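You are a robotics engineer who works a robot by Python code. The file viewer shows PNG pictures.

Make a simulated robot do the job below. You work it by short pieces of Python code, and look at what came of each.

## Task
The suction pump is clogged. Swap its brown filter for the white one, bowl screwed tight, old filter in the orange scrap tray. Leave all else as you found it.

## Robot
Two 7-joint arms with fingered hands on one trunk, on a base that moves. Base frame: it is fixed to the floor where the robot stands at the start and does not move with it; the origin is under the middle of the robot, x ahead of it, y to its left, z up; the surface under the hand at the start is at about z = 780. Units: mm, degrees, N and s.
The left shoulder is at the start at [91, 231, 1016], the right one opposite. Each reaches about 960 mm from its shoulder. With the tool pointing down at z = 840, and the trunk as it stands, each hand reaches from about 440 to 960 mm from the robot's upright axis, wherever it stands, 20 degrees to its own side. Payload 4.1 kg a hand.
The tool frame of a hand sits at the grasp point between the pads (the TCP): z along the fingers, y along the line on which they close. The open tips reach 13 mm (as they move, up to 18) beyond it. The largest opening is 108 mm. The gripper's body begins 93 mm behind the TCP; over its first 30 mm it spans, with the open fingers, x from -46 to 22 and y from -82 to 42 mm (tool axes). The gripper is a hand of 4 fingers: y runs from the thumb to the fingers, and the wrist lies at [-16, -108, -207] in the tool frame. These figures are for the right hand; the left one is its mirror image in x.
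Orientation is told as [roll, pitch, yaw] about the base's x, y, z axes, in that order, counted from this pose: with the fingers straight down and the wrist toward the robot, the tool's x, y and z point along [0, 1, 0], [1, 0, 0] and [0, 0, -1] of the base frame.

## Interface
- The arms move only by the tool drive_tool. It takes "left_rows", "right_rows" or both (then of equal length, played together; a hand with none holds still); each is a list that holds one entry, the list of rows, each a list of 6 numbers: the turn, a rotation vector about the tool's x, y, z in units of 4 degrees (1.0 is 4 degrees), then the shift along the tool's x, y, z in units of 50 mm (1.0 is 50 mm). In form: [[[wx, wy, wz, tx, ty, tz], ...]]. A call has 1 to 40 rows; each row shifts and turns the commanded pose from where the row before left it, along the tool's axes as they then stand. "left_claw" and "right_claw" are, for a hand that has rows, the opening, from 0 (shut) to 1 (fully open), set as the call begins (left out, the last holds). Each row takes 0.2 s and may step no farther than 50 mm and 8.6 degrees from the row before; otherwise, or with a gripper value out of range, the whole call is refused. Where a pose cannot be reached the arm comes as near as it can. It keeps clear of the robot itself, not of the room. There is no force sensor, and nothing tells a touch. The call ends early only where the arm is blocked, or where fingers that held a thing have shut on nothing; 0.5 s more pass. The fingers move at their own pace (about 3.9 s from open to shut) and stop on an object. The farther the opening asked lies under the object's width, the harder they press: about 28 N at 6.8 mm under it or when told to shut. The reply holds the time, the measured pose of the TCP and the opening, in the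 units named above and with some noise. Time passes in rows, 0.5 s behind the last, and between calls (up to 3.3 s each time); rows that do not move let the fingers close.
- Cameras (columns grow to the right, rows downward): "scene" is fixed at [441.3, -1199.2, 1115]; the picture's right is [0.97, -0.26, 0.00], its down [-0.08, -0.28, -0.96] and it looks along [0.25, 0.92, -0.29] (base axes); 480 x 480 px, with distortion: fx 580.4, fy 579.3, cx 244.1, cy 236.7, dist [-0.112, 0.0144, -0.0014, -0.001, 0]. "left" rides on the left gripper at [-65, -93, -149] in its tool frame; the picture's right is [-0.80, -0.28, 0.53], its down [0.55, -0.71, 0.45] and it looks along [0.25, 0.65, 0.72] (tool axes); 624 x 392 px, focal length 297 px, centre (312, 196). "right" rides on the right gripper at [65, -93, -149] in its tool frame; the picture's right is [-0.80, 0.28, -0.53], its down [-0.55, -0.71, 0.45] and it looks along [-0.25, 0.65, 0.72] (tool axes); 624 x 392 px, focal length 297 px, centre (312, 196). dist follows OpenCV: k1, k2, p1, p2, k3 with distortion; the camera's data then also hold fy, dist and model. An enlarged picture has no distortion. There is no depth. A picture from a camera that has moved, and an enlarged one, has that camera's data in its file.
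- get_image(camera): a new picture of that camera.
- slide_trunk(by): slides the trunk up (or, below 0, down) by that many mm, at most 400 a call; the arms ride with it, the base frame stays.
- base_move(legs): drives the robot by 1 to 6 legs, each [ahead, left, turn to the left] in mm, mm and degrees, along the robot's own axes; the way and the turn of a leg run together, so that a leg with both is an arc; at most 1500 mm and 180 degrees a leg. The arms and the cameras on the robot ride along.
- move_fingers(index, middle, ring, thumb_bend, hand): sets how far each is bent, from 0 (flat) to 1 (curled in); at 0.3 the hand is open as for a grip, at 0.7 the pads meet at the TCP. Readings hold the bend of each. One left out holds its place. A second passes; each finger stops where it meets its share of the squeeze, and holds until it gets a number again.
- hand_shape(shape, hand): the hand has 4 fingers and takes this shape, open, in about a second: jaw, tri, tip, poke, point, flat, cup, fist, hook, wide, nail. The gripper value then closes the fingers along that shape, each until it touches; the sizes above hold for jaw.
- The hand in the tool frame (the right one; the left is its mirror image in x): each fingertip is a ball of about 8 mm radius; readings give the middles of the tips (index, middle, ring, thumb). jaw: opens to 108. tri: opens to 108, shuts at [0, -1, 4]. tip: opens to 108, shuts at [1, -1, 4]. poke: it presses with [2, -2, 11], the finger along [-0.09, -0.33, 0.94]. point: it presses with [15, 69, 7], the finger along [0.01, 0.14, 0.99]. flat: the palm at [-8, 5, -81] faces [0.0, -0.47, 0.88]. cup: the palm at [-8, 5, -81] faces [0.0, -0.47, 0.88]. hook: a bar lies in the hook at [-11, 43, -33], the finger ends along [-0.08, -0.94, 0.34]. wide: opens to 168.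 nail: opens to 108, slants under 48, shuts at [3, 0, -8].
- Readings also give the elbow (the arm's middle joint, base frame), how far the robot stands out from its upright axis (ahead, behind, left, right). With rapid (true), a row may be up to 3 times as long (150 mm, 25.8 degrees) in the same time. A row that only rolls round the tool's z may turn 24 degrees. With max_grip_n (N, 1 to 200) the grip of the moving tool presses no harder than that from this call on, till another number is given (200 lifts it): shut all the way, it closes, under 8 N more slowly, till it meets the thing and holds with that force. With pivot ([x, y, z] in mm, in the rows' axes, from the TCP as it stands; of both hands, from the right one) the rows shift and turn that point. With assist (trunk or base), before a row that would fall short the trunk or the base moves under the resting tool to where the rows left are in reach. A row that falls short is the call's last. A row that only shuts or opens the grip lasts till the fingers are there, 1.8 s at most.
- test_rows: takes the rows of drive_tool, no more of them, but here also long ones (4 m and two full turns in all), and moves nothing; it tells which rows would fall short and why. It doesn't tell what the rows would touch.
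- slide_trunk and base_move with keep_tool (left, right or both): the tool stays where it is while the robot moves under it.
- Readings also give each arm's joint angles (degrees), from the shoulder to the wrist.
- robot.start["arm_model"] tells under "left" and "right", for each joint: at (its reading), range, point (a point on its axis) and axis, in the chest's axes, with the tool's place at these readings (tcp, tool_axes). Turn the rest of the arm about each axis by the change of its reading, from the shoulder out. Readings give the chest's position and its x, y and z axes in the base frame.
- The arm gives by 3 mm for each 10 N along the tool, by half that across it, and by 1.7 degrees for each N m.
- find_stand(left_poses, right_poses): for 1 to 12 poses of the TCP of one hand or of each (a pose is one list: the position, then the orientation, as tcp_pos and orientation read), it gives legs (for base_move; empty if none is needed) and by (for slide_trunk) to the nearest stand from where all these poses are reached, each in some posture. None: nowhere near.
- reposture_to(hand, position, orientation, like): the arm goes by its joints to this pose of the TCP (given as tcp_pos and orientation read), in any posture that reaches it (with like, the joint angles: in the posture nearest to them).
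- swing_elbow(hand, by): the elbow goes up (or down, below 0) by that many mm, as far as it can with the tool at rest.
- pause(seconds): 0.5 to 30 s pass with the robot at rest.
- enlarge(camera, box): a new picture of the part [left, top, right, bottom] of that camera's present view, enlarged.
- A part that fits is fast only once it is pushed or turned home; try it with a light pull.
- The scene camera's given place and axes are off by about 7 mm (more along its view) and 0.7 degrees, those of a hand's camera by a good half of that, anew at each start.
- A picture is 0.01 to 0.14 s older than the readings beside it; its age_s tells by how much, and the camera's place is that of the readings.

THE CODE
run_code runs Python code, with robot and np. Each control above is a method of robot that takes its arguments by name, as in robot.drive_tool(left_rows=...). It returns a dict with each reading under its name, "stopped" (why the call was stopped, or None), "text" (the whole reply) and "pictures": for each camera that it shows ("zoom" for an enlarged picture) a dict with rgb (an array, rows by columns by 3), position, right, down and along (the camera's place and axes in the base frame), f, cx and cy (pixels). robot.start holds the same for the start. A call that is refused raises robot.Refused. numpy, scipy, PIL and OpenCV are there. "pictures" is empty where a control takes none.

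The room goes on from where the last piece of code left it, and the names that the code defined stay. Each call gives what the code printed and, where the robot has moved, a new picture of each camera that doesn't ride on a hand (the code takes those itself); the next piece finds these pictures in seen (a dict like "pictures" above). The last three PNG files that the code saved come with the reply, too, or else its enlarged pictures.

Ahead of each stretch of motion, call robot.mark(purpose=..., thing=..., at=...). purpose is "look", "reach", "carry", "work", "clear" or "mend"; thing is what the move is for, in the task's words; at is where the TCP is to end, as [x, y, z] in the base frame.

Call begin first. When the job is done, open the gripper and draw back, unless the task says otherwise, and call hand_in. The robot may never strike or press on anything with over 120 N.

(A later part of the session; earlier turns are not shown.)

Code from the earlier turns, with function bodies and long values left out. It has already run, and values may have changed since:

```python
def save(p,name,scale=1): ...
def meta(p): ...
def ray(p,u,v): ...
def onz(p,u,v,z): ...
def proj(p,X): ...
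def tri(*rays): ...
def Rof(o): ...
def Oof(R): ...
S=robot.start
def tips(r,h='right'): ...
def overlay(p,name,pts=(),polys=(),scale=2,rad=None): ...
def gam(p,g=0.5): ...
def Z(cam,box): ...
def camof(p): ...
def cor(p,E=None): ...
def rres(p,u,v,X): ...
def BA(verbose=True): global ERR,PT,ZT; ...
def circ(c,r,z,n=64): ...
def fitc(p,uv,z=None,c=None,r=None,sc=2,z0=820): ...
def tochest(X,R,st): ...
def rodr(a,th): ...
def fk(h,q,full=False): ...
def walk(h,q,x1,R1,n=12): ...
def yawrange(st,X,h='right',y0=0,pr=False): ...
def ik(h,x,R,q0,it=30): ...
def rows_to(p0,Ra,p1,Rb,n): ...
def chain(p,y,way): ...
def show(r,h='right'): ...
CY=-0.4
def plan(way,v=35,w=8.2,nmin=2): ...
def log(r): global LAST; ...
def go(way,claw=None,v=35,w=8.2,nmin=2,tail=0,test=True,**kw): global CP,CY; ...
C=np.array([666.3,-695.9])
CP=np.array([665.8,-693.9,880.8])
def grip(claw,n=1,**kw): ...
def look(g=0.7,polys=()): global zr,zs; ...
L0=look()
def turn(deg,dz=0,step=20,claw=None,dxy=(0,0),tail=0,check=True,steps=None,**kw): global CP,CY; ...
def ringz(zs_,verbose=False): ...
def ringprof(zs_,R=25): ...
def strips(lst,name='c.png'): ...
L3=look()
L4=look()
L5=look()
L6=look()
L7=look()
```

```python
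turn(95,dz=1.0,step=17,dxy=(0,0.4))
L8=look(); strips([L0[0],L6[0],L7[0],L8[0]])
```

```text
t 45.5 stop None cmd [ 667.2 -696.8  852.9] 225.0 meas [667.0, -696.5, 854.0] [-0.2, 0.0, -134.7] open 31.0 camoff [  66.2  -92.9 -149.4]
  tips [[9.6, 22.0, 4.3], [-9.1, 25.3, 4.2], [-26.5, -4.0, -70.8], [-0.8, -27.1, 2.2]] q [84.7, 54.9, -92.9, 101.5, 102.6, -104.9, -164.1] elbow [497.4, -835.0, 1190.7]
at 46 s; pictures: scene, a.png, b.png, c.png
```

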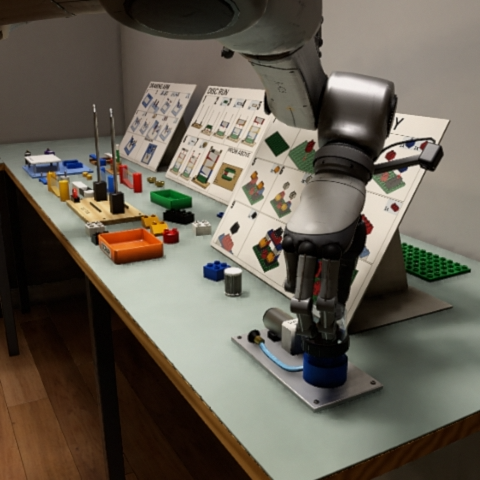

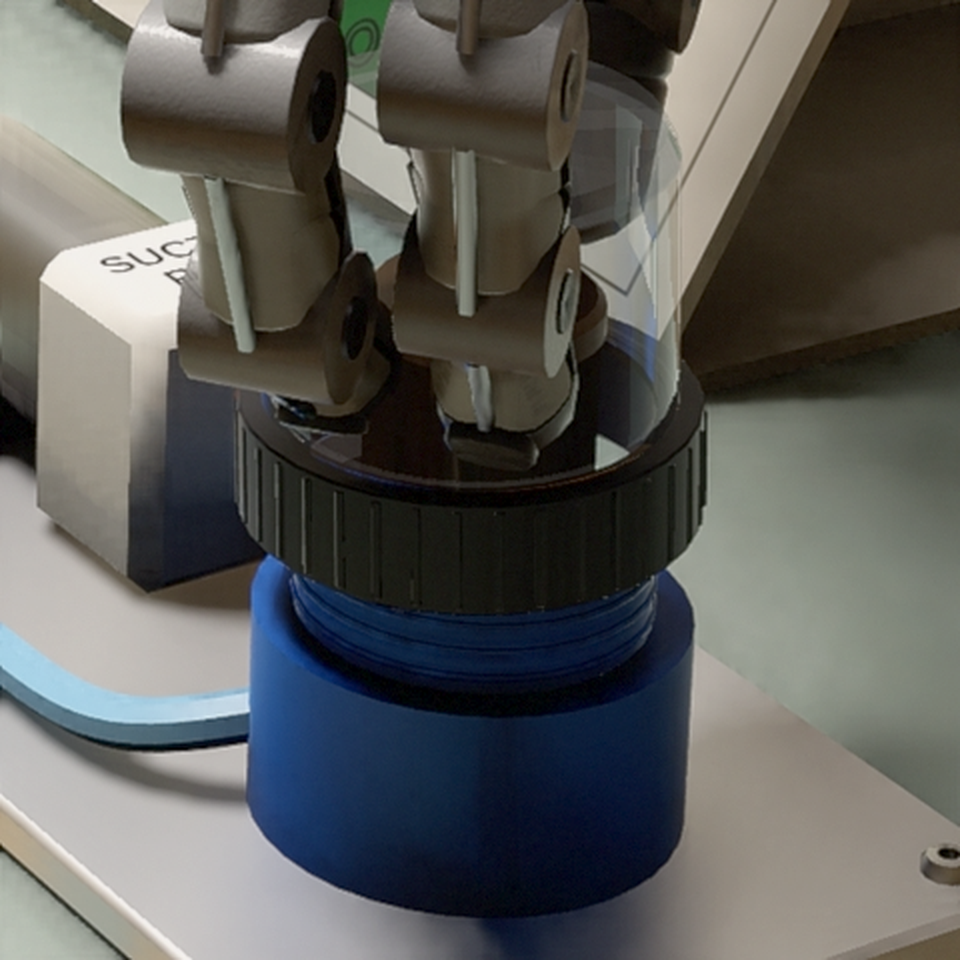

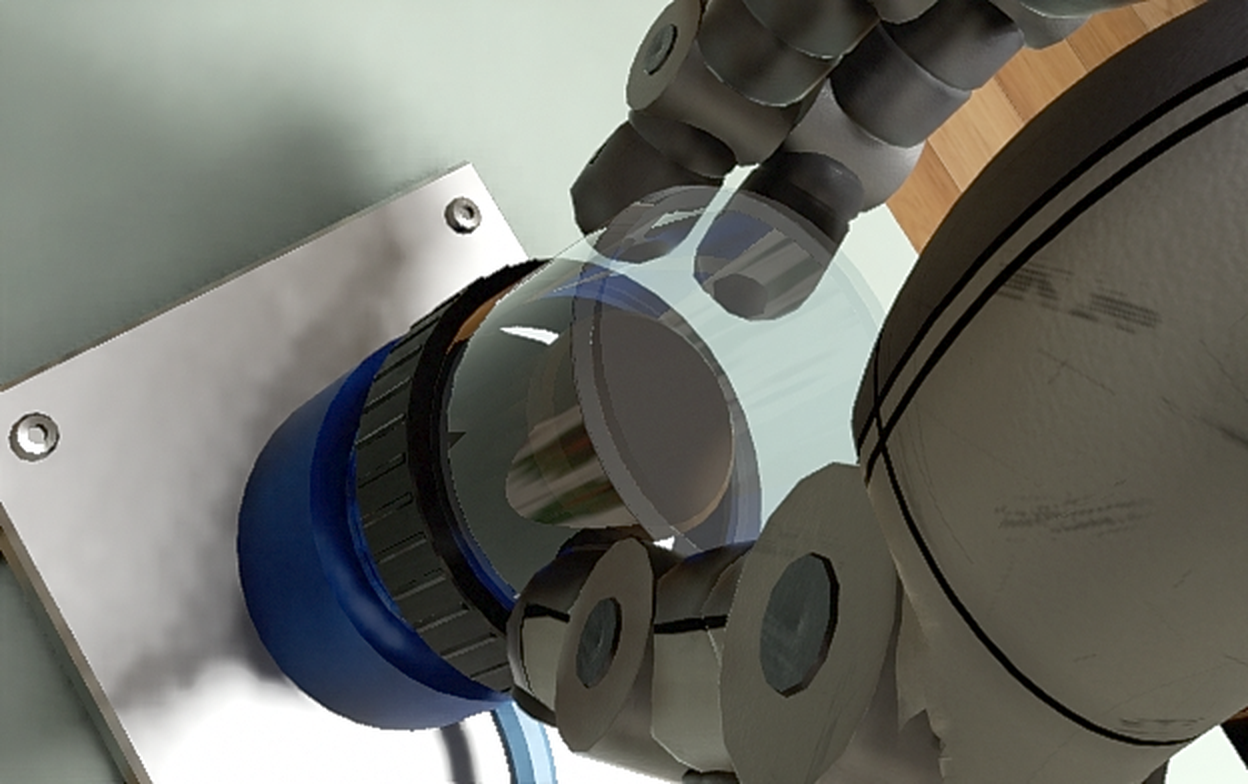

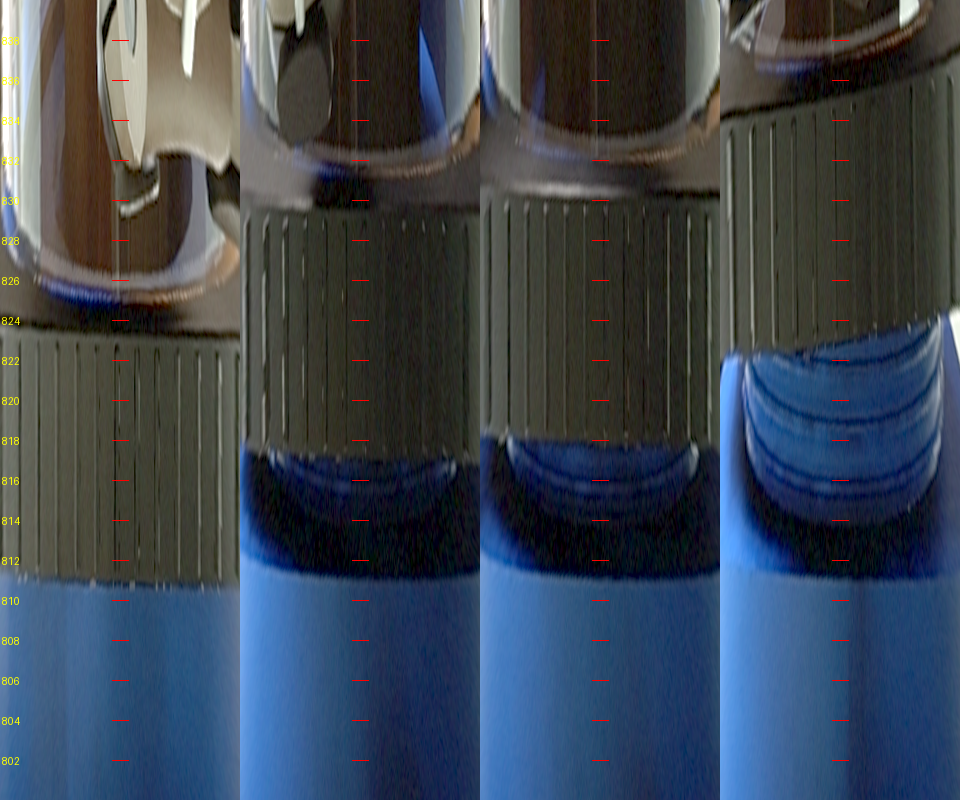

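```python
BW=np.array([556.,-528.])
robot.mark(purpose='carry',thing='bowl: lift it off and set it on the table',at=[556,-528,810])
way=[[667.2,-696.8,886,225],[655,-678,898,210],[575,-555,880,150],[*BW,845,125],[*BW,815,120]]
rows,Q=plan(way,v=[12,20,30,25,15]); print(Q)
p=go(way,v=[12,20,30,25,15],max_grip_n=12); print(LAST['right_fingertips'],LAST['right_joint angles'])
def sbox(X,half=45):
    u,v=proj(cor(S['pictures']['scene']),X)[0]; return [u-half,v-half,u+half,v+half]
cb=CP+Rof([0,0,CY])@np.array([-3,0,0])
zs=Z('scene',sbox([*BW,805],42)); overlay(cor(gam(zs,0.7)),'a.png',polys=[circ(cb,25,ZT),circ(cb,25,CP[2]-30)])
zr=Z('right',[230,190,390,330]); overlay(cor(gam(zr,0.7)),'b.png',polys=[circ(cb,25,CP[2]-30)])
zh=Z('scene',[286,310,366,390]); save(gam(zh,0.7),'c.png',2)
```

```text
[[ 667.2 -696.8  852.9  225. ]
 [ 667.2 -696.8  864.5  225. ]
 [ 667.2 -696.8  874.6  225. ]
 [ 667.2 -696.8  883.   225. ]
 [ 665.9 -694.8  890.1  223.3]
 [ 659.8 -685.4  896.4  215.5]
 [ 652.9 -674.8  898.   207.9]
 [ 645.3 -663.   897.6  201.3]
 [ 636.5 -649.3  896.7  194.7]
 [ 626.9 -634.4  895.3  188. ]
 [ 616.9 -618.9  893.5  181.4]
 [ 606.9 -603.3  891.3  174.8]
 [ 597.1 -588.3  888.7  168.2]
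 [ 588.1 -574.5  885.8  161.6]
 [ 580.1 -562.5  882.6  154.9]
 [ 573.4 -552.7  878.9  148.3]
 [ 566.7 -543.   871.9  140.7]
 [ 560.5 -534.3  861.9  133.1]
 [ 556.6 -528.8  850.7  127. ]
 [ 556.  -528.   839.8  123.6]
 [ 556.  -528.   827.9  121.1]
 [ 556.  -528.   815.   120. ]]
t 50.3 stop None cmd [ 556. -528.  815.] 120.0 meas [555.7, -527.7, 817.5] [-0.1, -0.4, 120.0] open 36.8 camoff [  66.4  -91.3 -148.3]
[[10.2, 23.4, 3.9], [-7.9, 25.5, 4.5], [-26.5, -4.0, -70.8], [-2.2, -28.6, 3.2]] [86.7, 61.5, -100.1, 121.1, 124.1, -42.0, -68.2]
at 50 s; pictures: scene, a.png, b.png, c.png
```

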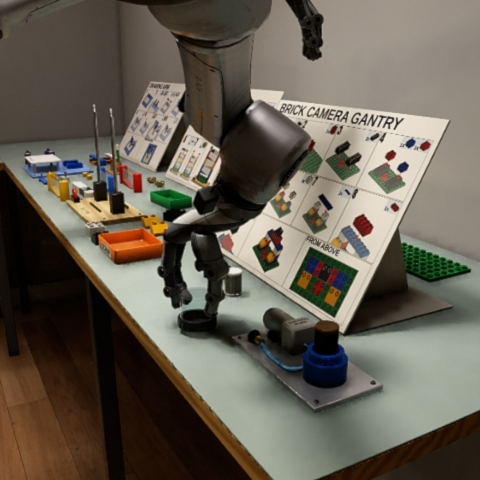

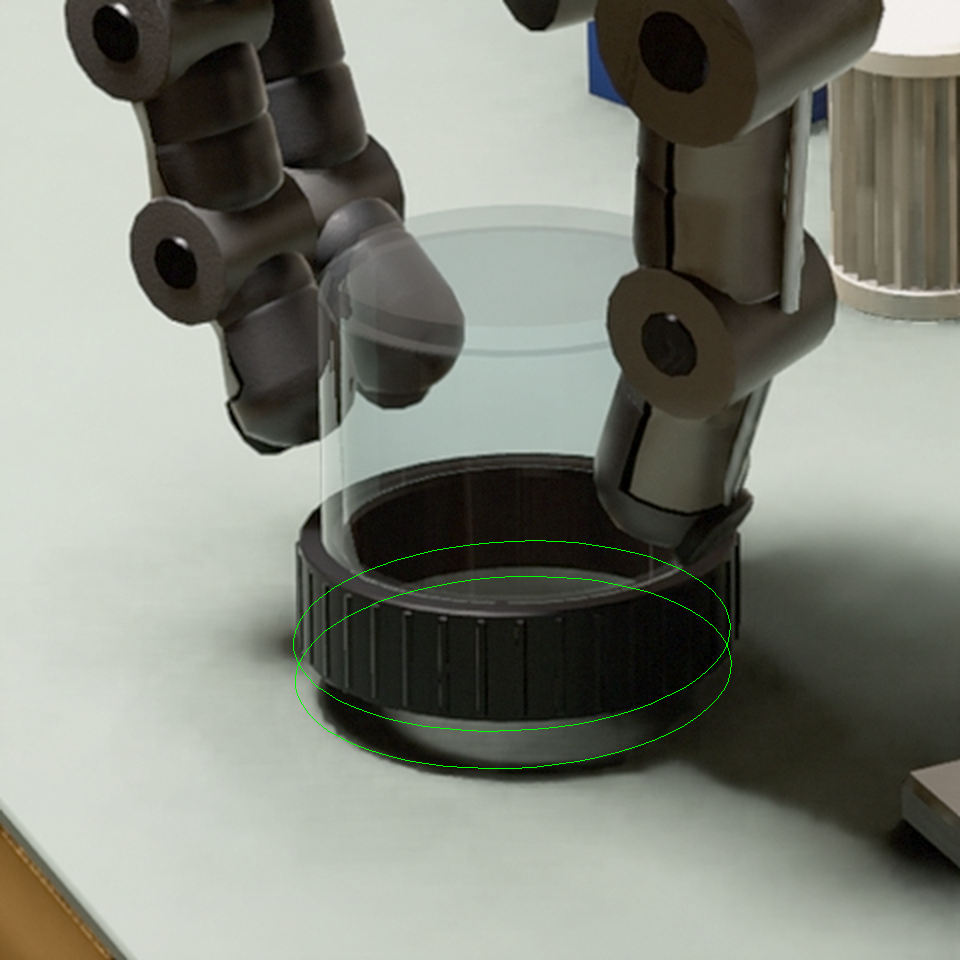

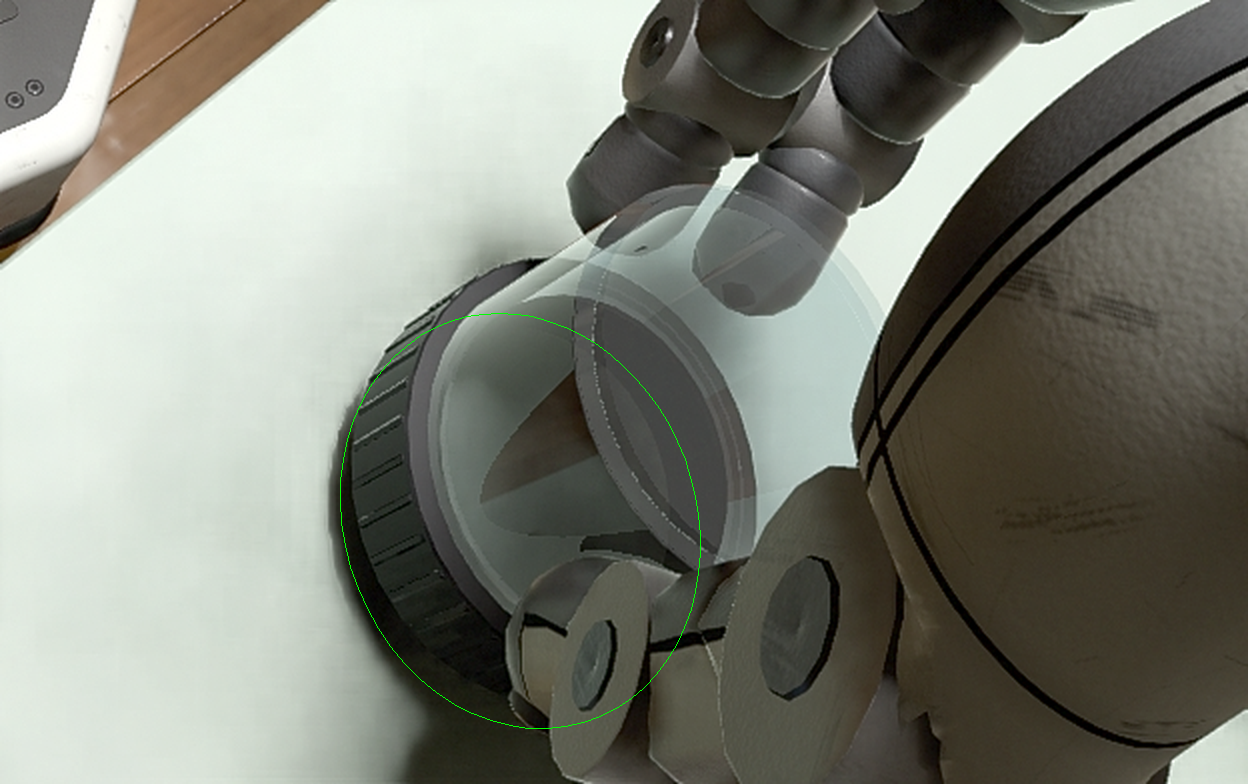

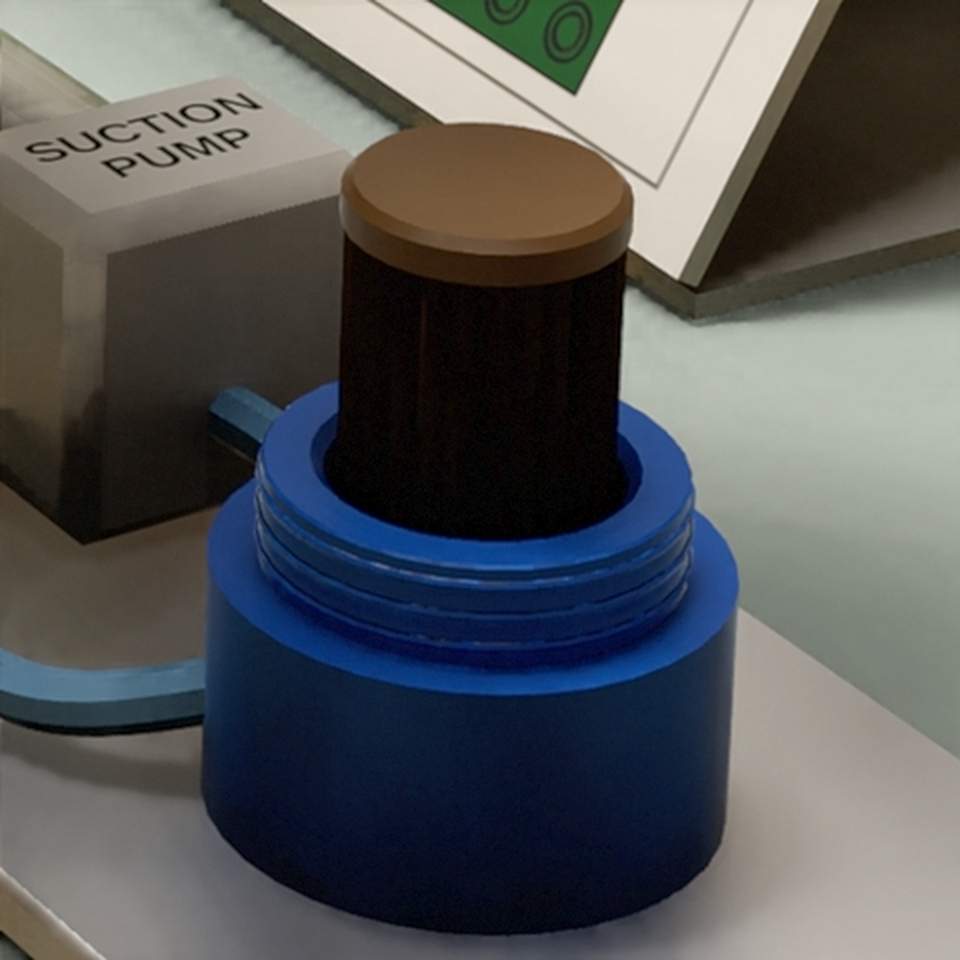

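```python
go([[*BW,808.3,120]],v=4)
robot.mark(purpose='clear',thing='bowl on the table',at=[556,-528,850])
grip(0.55)
zb1=Z('scene',sbox([*BW,805],42)); zb2=Z('right',[230,190,390,330]); SB=LAST; CPB=CP.copy()
overlay(cor(gam(zb1,0.7)),'c.png',polys=[circ(cb,25,ZT),circ(cb,22,ZT+43.5)])
robot.mark(purpose='reach',thing='brown filter',at=[666,-696,841])
way=[[*BW,842,118],[572,-552,868,100],[655,-680,882,22],[665.8,-695.5,868,11]]
rows,Q=plan(way,v=[17,25,30,18]); print(Q)
go(way,v=[17,25,30,18]); print(LAST['right_fingertips'],LAST['right_joint angles'])
L9=look(polys=[circ(C,13,848),circ(CP,13,848)])
```

```text
t 51.2 stop None cmd [ 556.  -528.   808.3] 120.0 meas [555.1, -527.9, 812.0] [-0.2, -0.4, 120.1] open 36.8 camoff [  66.7  -92.6 -148.4]
t 52.6 stop None cmd [ 556.  -528.   808.3] 120.0 meas [555.1, -529.2, 810.3] [0.0, -0.3, 120.0] open 58.6 camoff [  66.3  -91.8 -148.5]
  tips [[9.4, 36.6, 4.3], [-8.7, 36.7, 5.0], [-26.6, -8.0, -61.1], [-4.4, -37.5, 1.8]] [0.48, 0.48, 0.96, 0.48]
[[ 556.  -528.   808.3  120. ]
 [ 556.  -528.   824.6  119.5]
 [ 556.  -528.   838.9  118.4]
 [ 558.5 -531.7  851.9  114.6]
 [ 566.2 -543.3  863.5  106.1]
 [ 573.9 -554.9  868.7   98. ]
 [ 581.1 -565.9  871.3   90.8]
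 [ 588.5 -577.4  873.5   83.5]
 [ 596.2 -589.4  875.5   76.3]
 [ 604.1 -601.7  877.2   69. ]
 [ 612.1 -614.2  878.6   61.8]
 [ 620.1 -626.8  879.7   54.5]
 [ 628.1 -639.2  880.7   47.3]
 [ 636.  -651.4  881.3   40. ]
 [ 643.8 -663.3  881.8   32.8]
 [ 651.4 -674.7  882.    25.5]
 [ 658.7 -685.4  879.5   18.3]
 [ 665.8 -695.5  868.    11. ]]
t 56.8 stop None cmd [ 665.8 -695.5  868. ] 11.0 meas [665.0, -696.9, 870.0] [0.1, -0.2, 10.8] open 59.3 camoff [  66.7  -92.8 -148.9]
[[9.4, 36.6, 4.3], [-8.7, 36.7, 5.0], [-27.3, -7.0, -60.0], [-4.4, -37.5, 1.8]] [76.9, 84.6, -102.1, 129.8, 34.6, -43.0, 79.4]
at 57 s; pictures: scene, c.png, a.png, b.png
```

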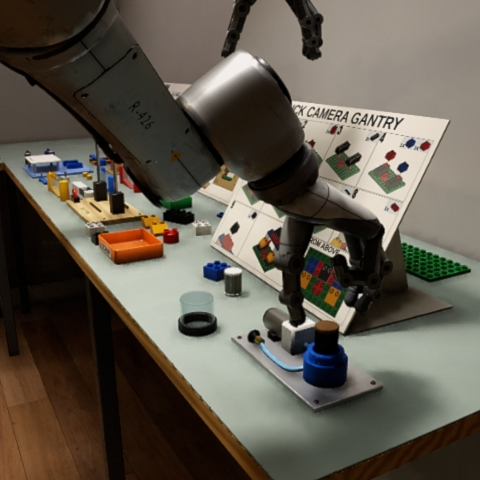

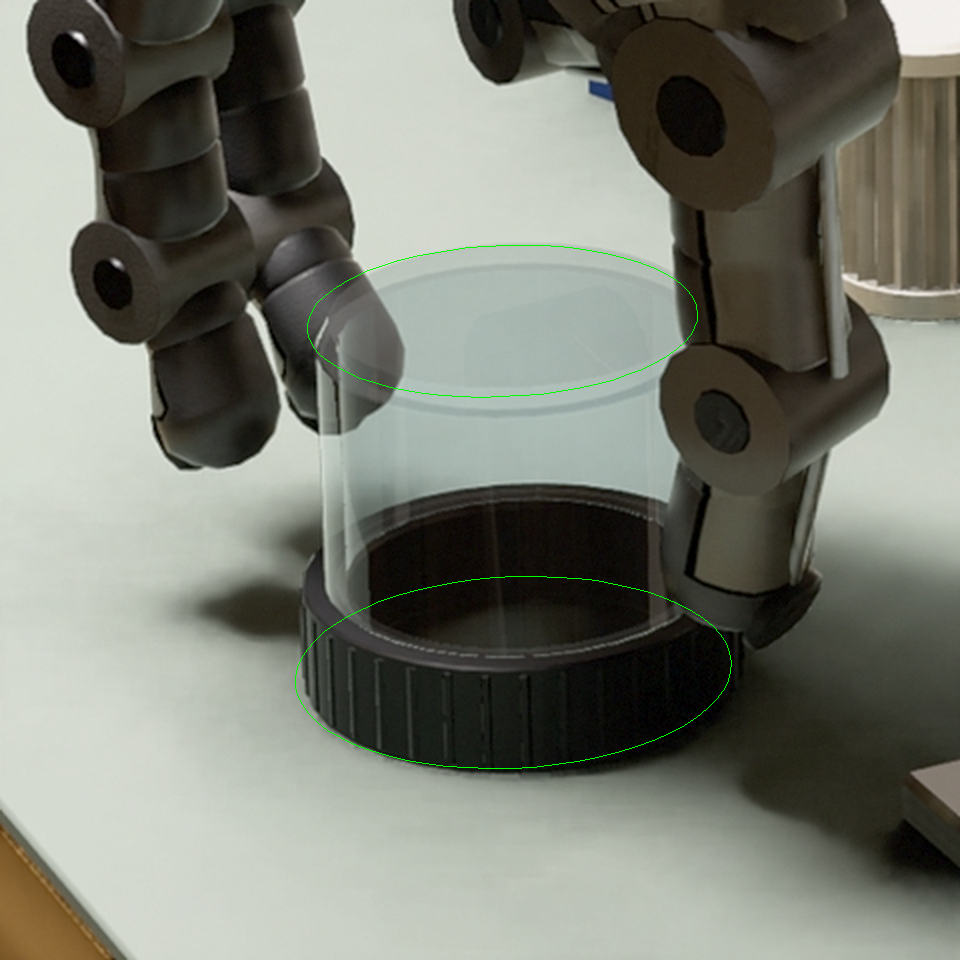

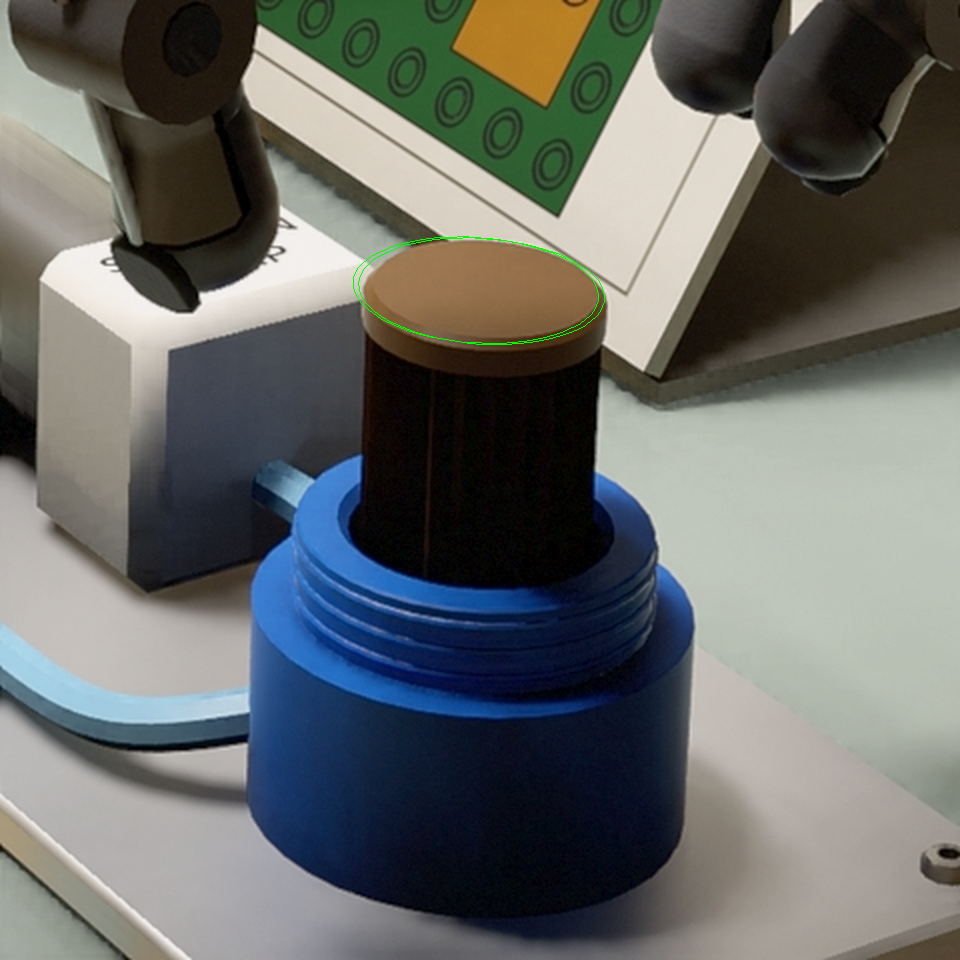

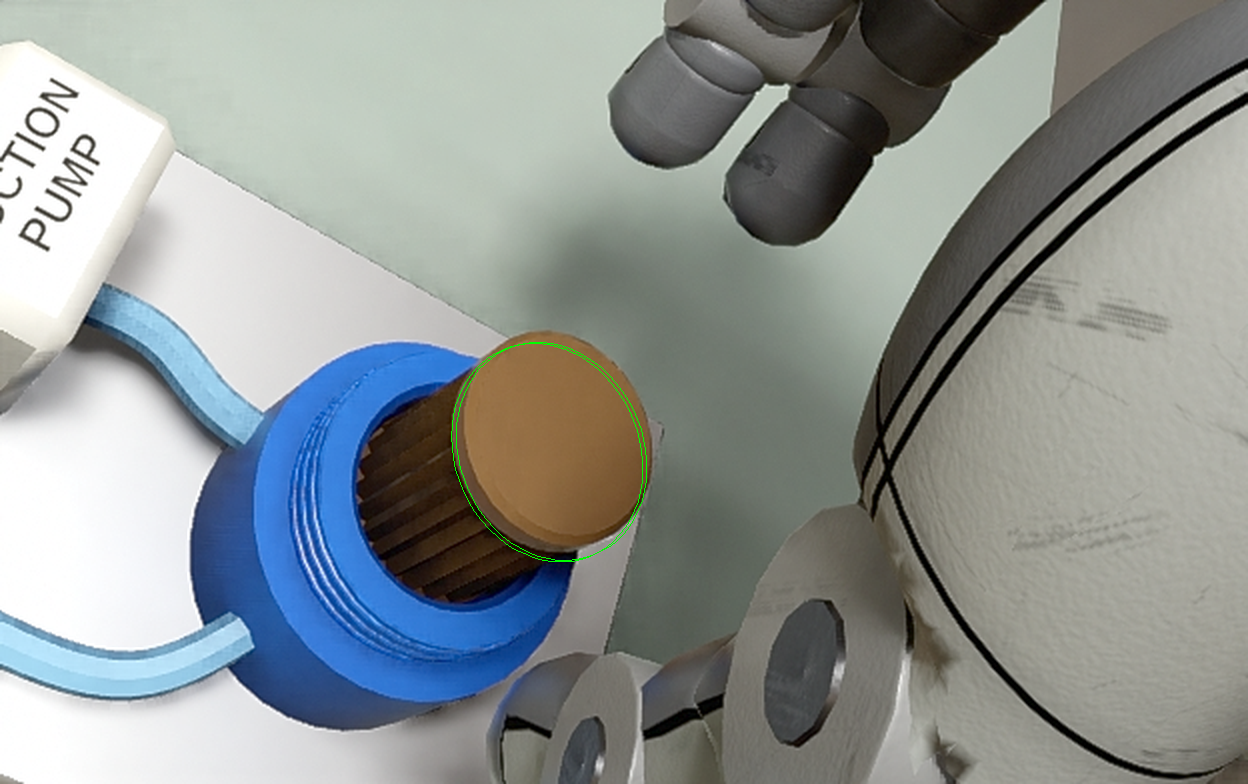

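```python
go([[666.5,-695.3,841,11]],v=10,claw=0.37)
grip(0,max_grip_n=12); F0=look(); SF0=LAST; CPF=CP.copy(); save(gam(F0[1],0.7),'c.png',2)
robot.mark(purpose='carry',thing='brown filter to the orange scrap tray',at=[500,-190,815])
go([[666.5,-695.3,866,11]],v=6); print(LAST['right_fingertips'])
F1=look()
```

```text
t 57.9 stop None cmd [ 666.5 -695.3  841. ] 11.0 meas [667.2, -695.7, 840.9] [0.1, -0.1, 10.8] open 43.1 camoff [  64.7  -94.3 -151. ]
t 59.8 stop None cmd [ 666.5 -695.3  841. ] 11.0 meas [667.1, -695.7, 841.3] [0.1, -0.2, 10.9] open 13.9 camoff [  64.9  -94.  -151.1]
  tips [[9.9, 14.3, 5.1], [-10.1, 12.6, 3.6], [-27.6, -6.1, -65.0], [-0.7, -18.8, 2.9]] [0.65, 0.66, 0.98, 0.63]
t 61.3 stop None cmd [ 666.5 -695.3  866. ] 11.0 meas [666.6, -698.5, 867.4] [0.1, -0.2, 10.8] open 13.1 camoff [  67.2  -93.4 -149.6]
[[9.9, 14.3, 5.1], [-10.1, 12.6, 3.6], [-27.0, -5.0, -70.8], [-0.7, -18.8, 2.9]]
at 61 s; pictures: scene, c.png, a.png, b.png
```

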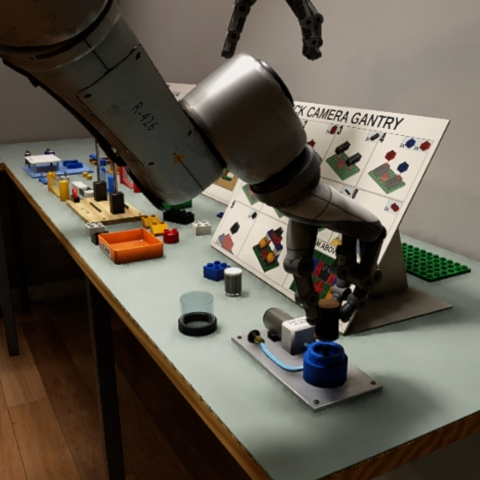

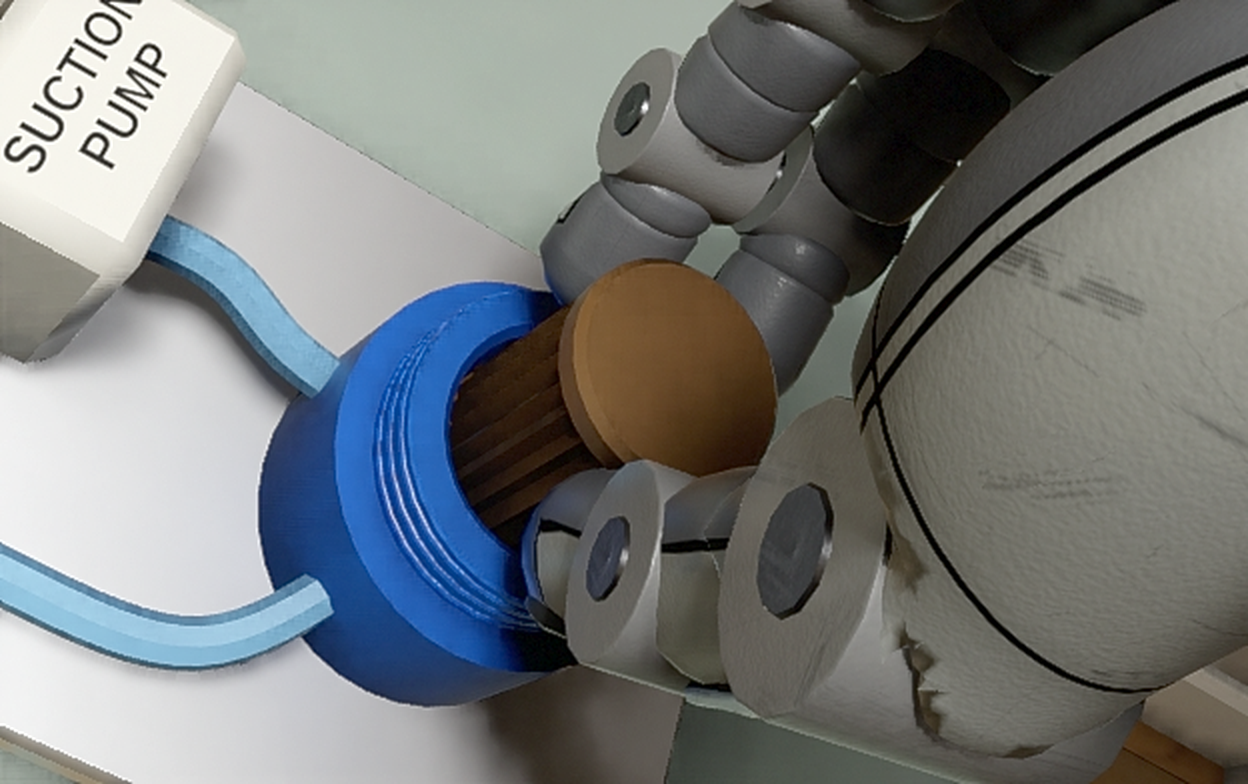

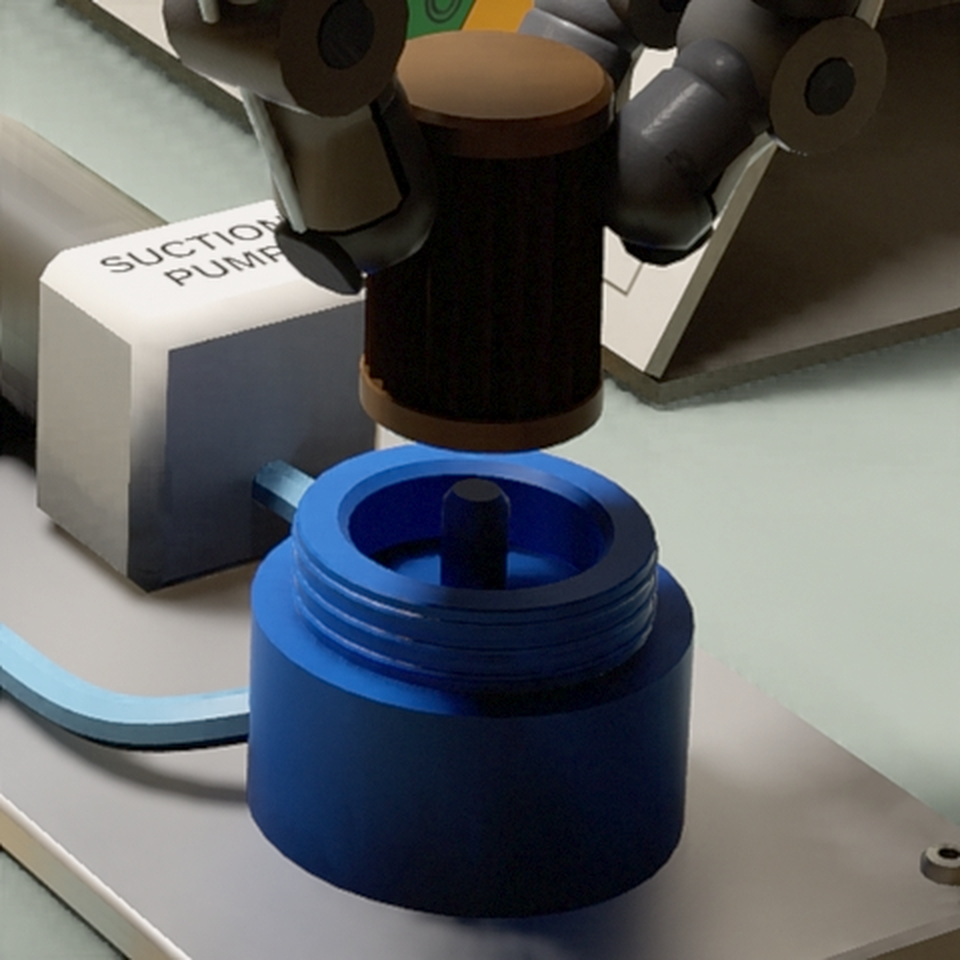

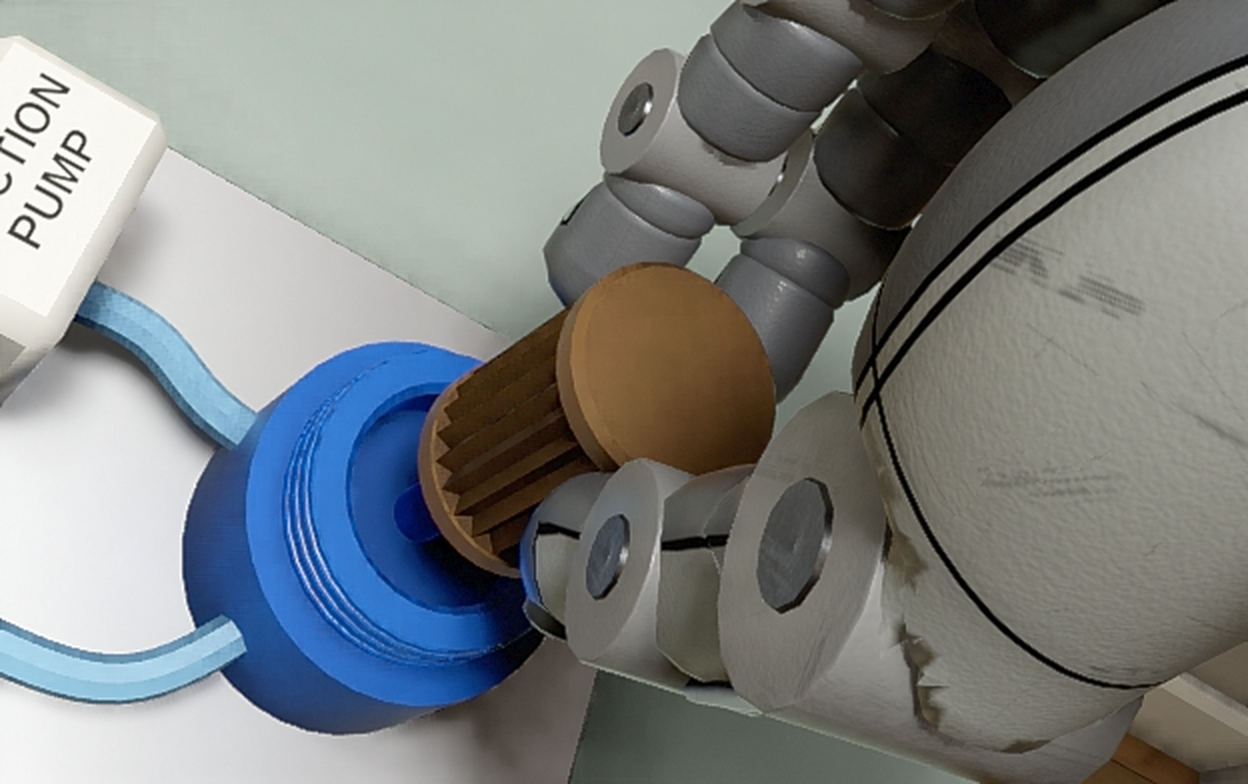

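```python
TY=np.array([501.,-192.])
way=[[655,-662,876,13],[510,-222,866,43],[*TY,845,45],[*TY,819,45]]
rows,Q=plan(way,v=[22,42,22,14]); print(Q)
go(way,v=[22,42,22,14]); print(LAST['right_fingertips'],LAST['right_joint angles'])
zs=Z('scene',sbox([*TY,805],45)); overlay(cor(gam(zs,0.7)),'a.png')
zr=Z('right',[170,160,430,392]); overlay(cor(gam(zr,0.8)),'b.png')
```

```text
[[ 666.5 -695.3  866.    11. ]
 [ 660.4 -677.7  873.3   12. ]
 [ 652.8 -655.6  876.    13.4]
 [ 642.9 -626.4  875.9   15.3]
 [ 631.  -591.   875.7   17.6]
 [ 617.6 -550.9  875.4   20.3]
 [ 603.  -507.3  874.9   23.3]
 [ 587.9 -461.9  874.3   26.4]
 [ 572.7 -415.9  873.5   29.6]
 [ 557.9 -370.8  872.6   32.7]
 [ 543.9 -328.1  871.4   35.7]
 [ 531.3 -289.1  870.    38.4]
 [ 520.4 -255.2  868.4   40.7]
 [ 511.8 -228.   866.5   42.6]
 [ 505.1 -205.6  860.    44.1]
 [ 501.  -192.1  845.8   45. ]
 [ 501.  -192.   832.8   45. ]
 [ 501.  -192.   819.    45. ]]
t 65.9 stop None cmd [ 501. -192.  819.] 45.0 meas [500.7, -191.4, 821.4] [0.4, -0.2, 44.9] open 14.0 camoff [  67.3  -92.6 -149.5]
[[9.9, 14.3, 5.1], [-9.5, 13.0, 4.9], [-27.0, -5.0, -70.8], [-1.1, -17.5, 2.8]] [86.2, 14.5, -100.1, 121.2, 31.2, -68.9, 96.6]
at 66 s; pictures: scene, a.png, b.png
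```

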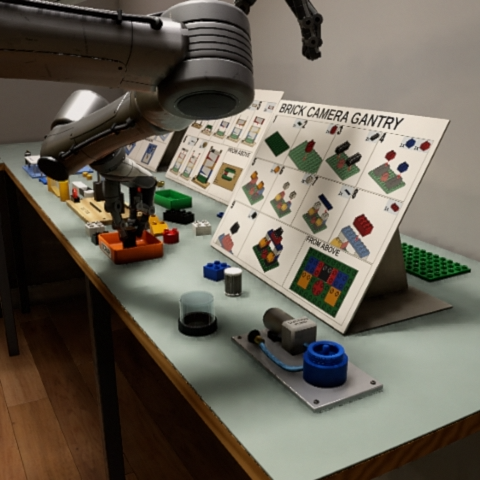

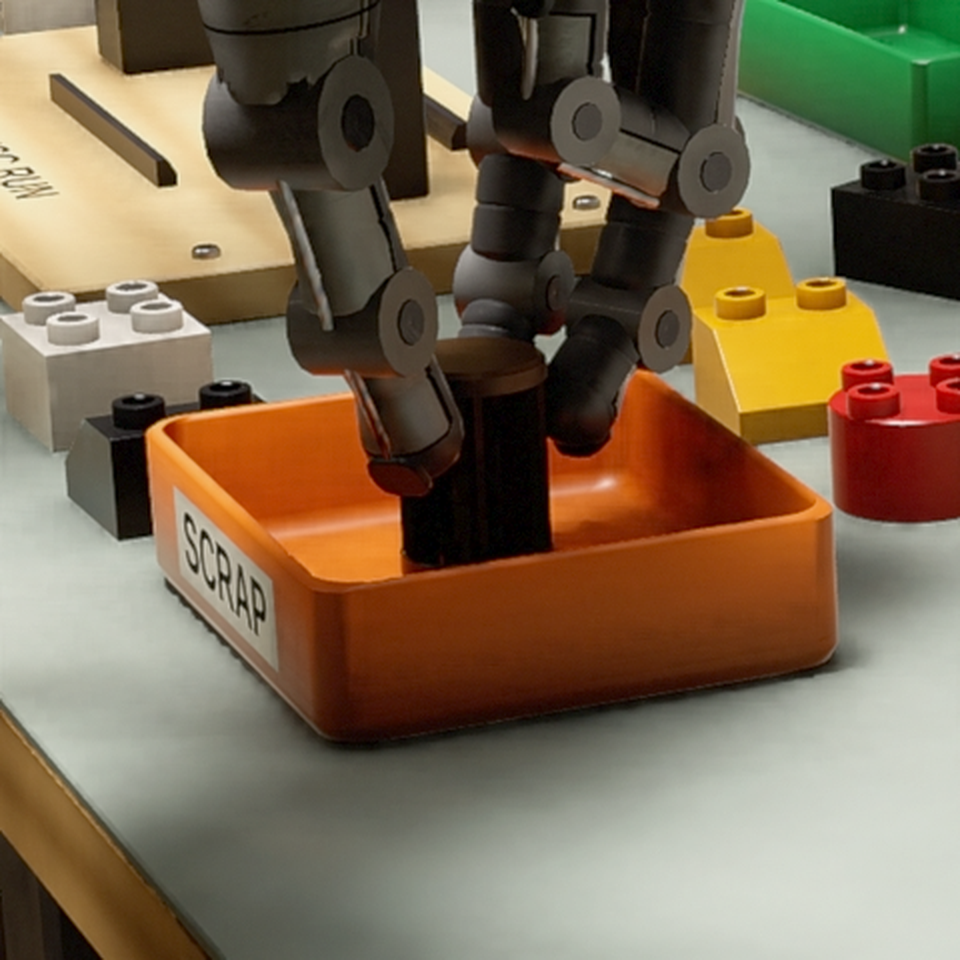

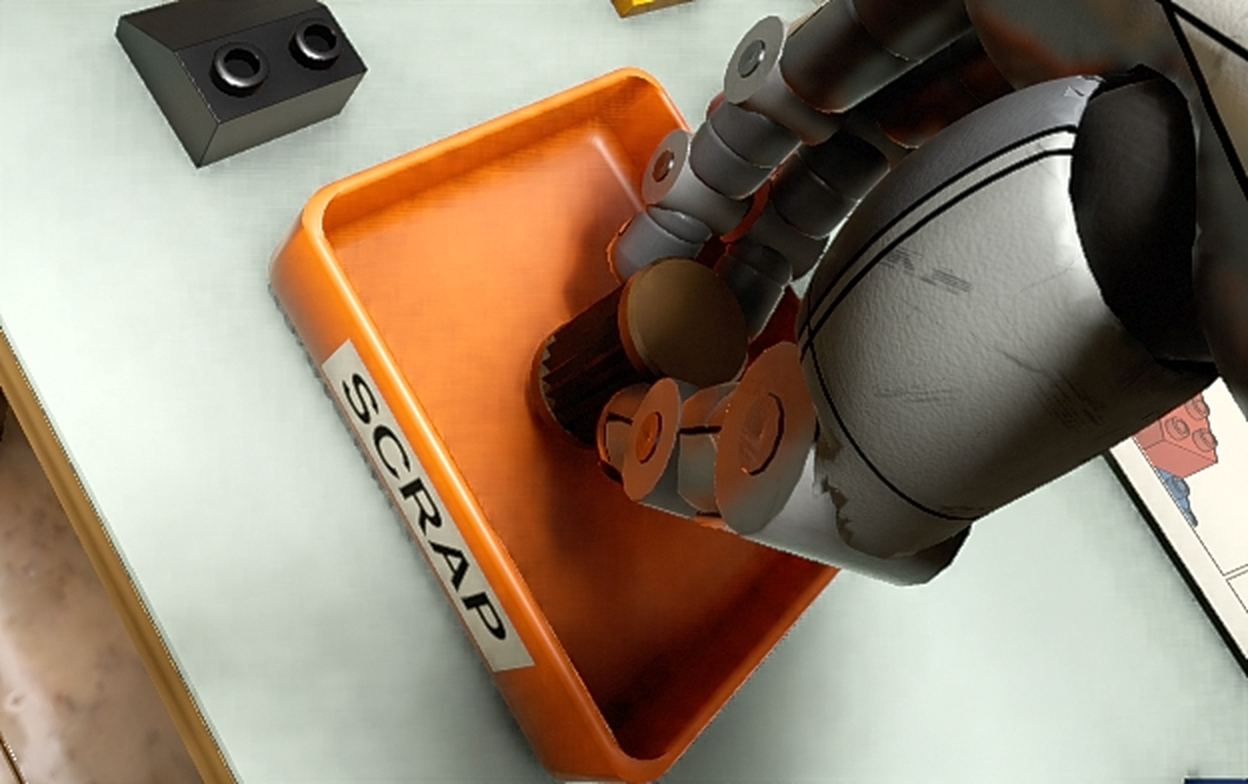

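```python
go([[*TY,812.8,45]],v=4)
robot.mark(purpose='clear',thing='brown filter in the scrap tray',at=[501,-192,845])
grip(0.36)
robot.mark(purpose='reach',thing='white filter',at=[633,-427,810])
WF=np.array([633.,-426.8])
way=[[*TY,838,45],[514,-216,856,41],[622,-408,854,14],[*WF,836,11]]
rows,Q=plan(way,v=[14,25,38,18]); print(Q)
go(way,v=[14,25,38,18],claw=0.4); print(LAST['right_fingertips'],LAST['right_joint angles'])
W_=np.array([632.8,-427.3])
zs=Z('scene',sbox([*WF,820],50)); overlay(cor(gam(zs,0.8)),'a.png',tips(LAST),rad=7.5,polys=[circ(W_,13,817.4)])
zr=Z('right',[230,190,390,330]); overlay(cor(gam(zr,1.2)),'b.png',polys=[circ(W_,13,817.4)])
```

```text
t 66.8 stop None cmd [ 501.  -192.   812.8] 45.0 meas [501.1, -192.4, 816.7] [0.4, -0.2, 45.0] open 14.9 camoff [  67.4  -93.3 -147.6]
t 68.3 stop None cmd [ 501.  -192.   812.8] 45.0 meas [500.7, -192.0, 813.7] [0.4, -0.1, 45.1] open 39.2 camoff [  67.3  -92.9 -149.6]
  tips [[10.1, 26.4, 5.8], [-9.2, 27.5, 4.8], [-26.8, -6.9, -61.5], [-2.1, -28.2, 3.1]] [0.55, 0.56, 0.96, 0.54]
[[ 501.  -192.   812.8   45. ]
 [ 501.  -192.   826.2   45. ]
 [ 501.1 -192.3  839.6   45. ]
 [ 510.8 -210.   854.8   42. ]
 [ 524.3 -234.6  856.    38.2]
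 [ 542.5 -267.3  855.9   33.5]
 [ 563.4 -304.7  855.7   28.4]
 [ 584.7 -342.4  855.4   23.2]
 [ 603.8 -376.2  854.9   18.6]
 [ 618.4 -401.8  854.3   14.9]
 [ 627.2 -417.   849.7   12.6]
 [ 633.  -426.8  836.    11. ]]
t 71.6 stop None cmd [ 633.  -426.8  836. ] 11.0 meas [632.5, -427.3, 838.3] [0.0, -0.1, 11.1] open 43.0 camoff [  65.2  -92.6 -148.6]
[[8.7, 29.2, 4.6], [-9.0, 29.0, 4.5], [-26.3, -7.0, -60.0], [-2.5, -30.6, 2.6]] [80.5, 45.9, -99.9, 130.3, 31.0, -74.1, 105.7]
at 72 s; pictures: scene, a.png, b.png
```

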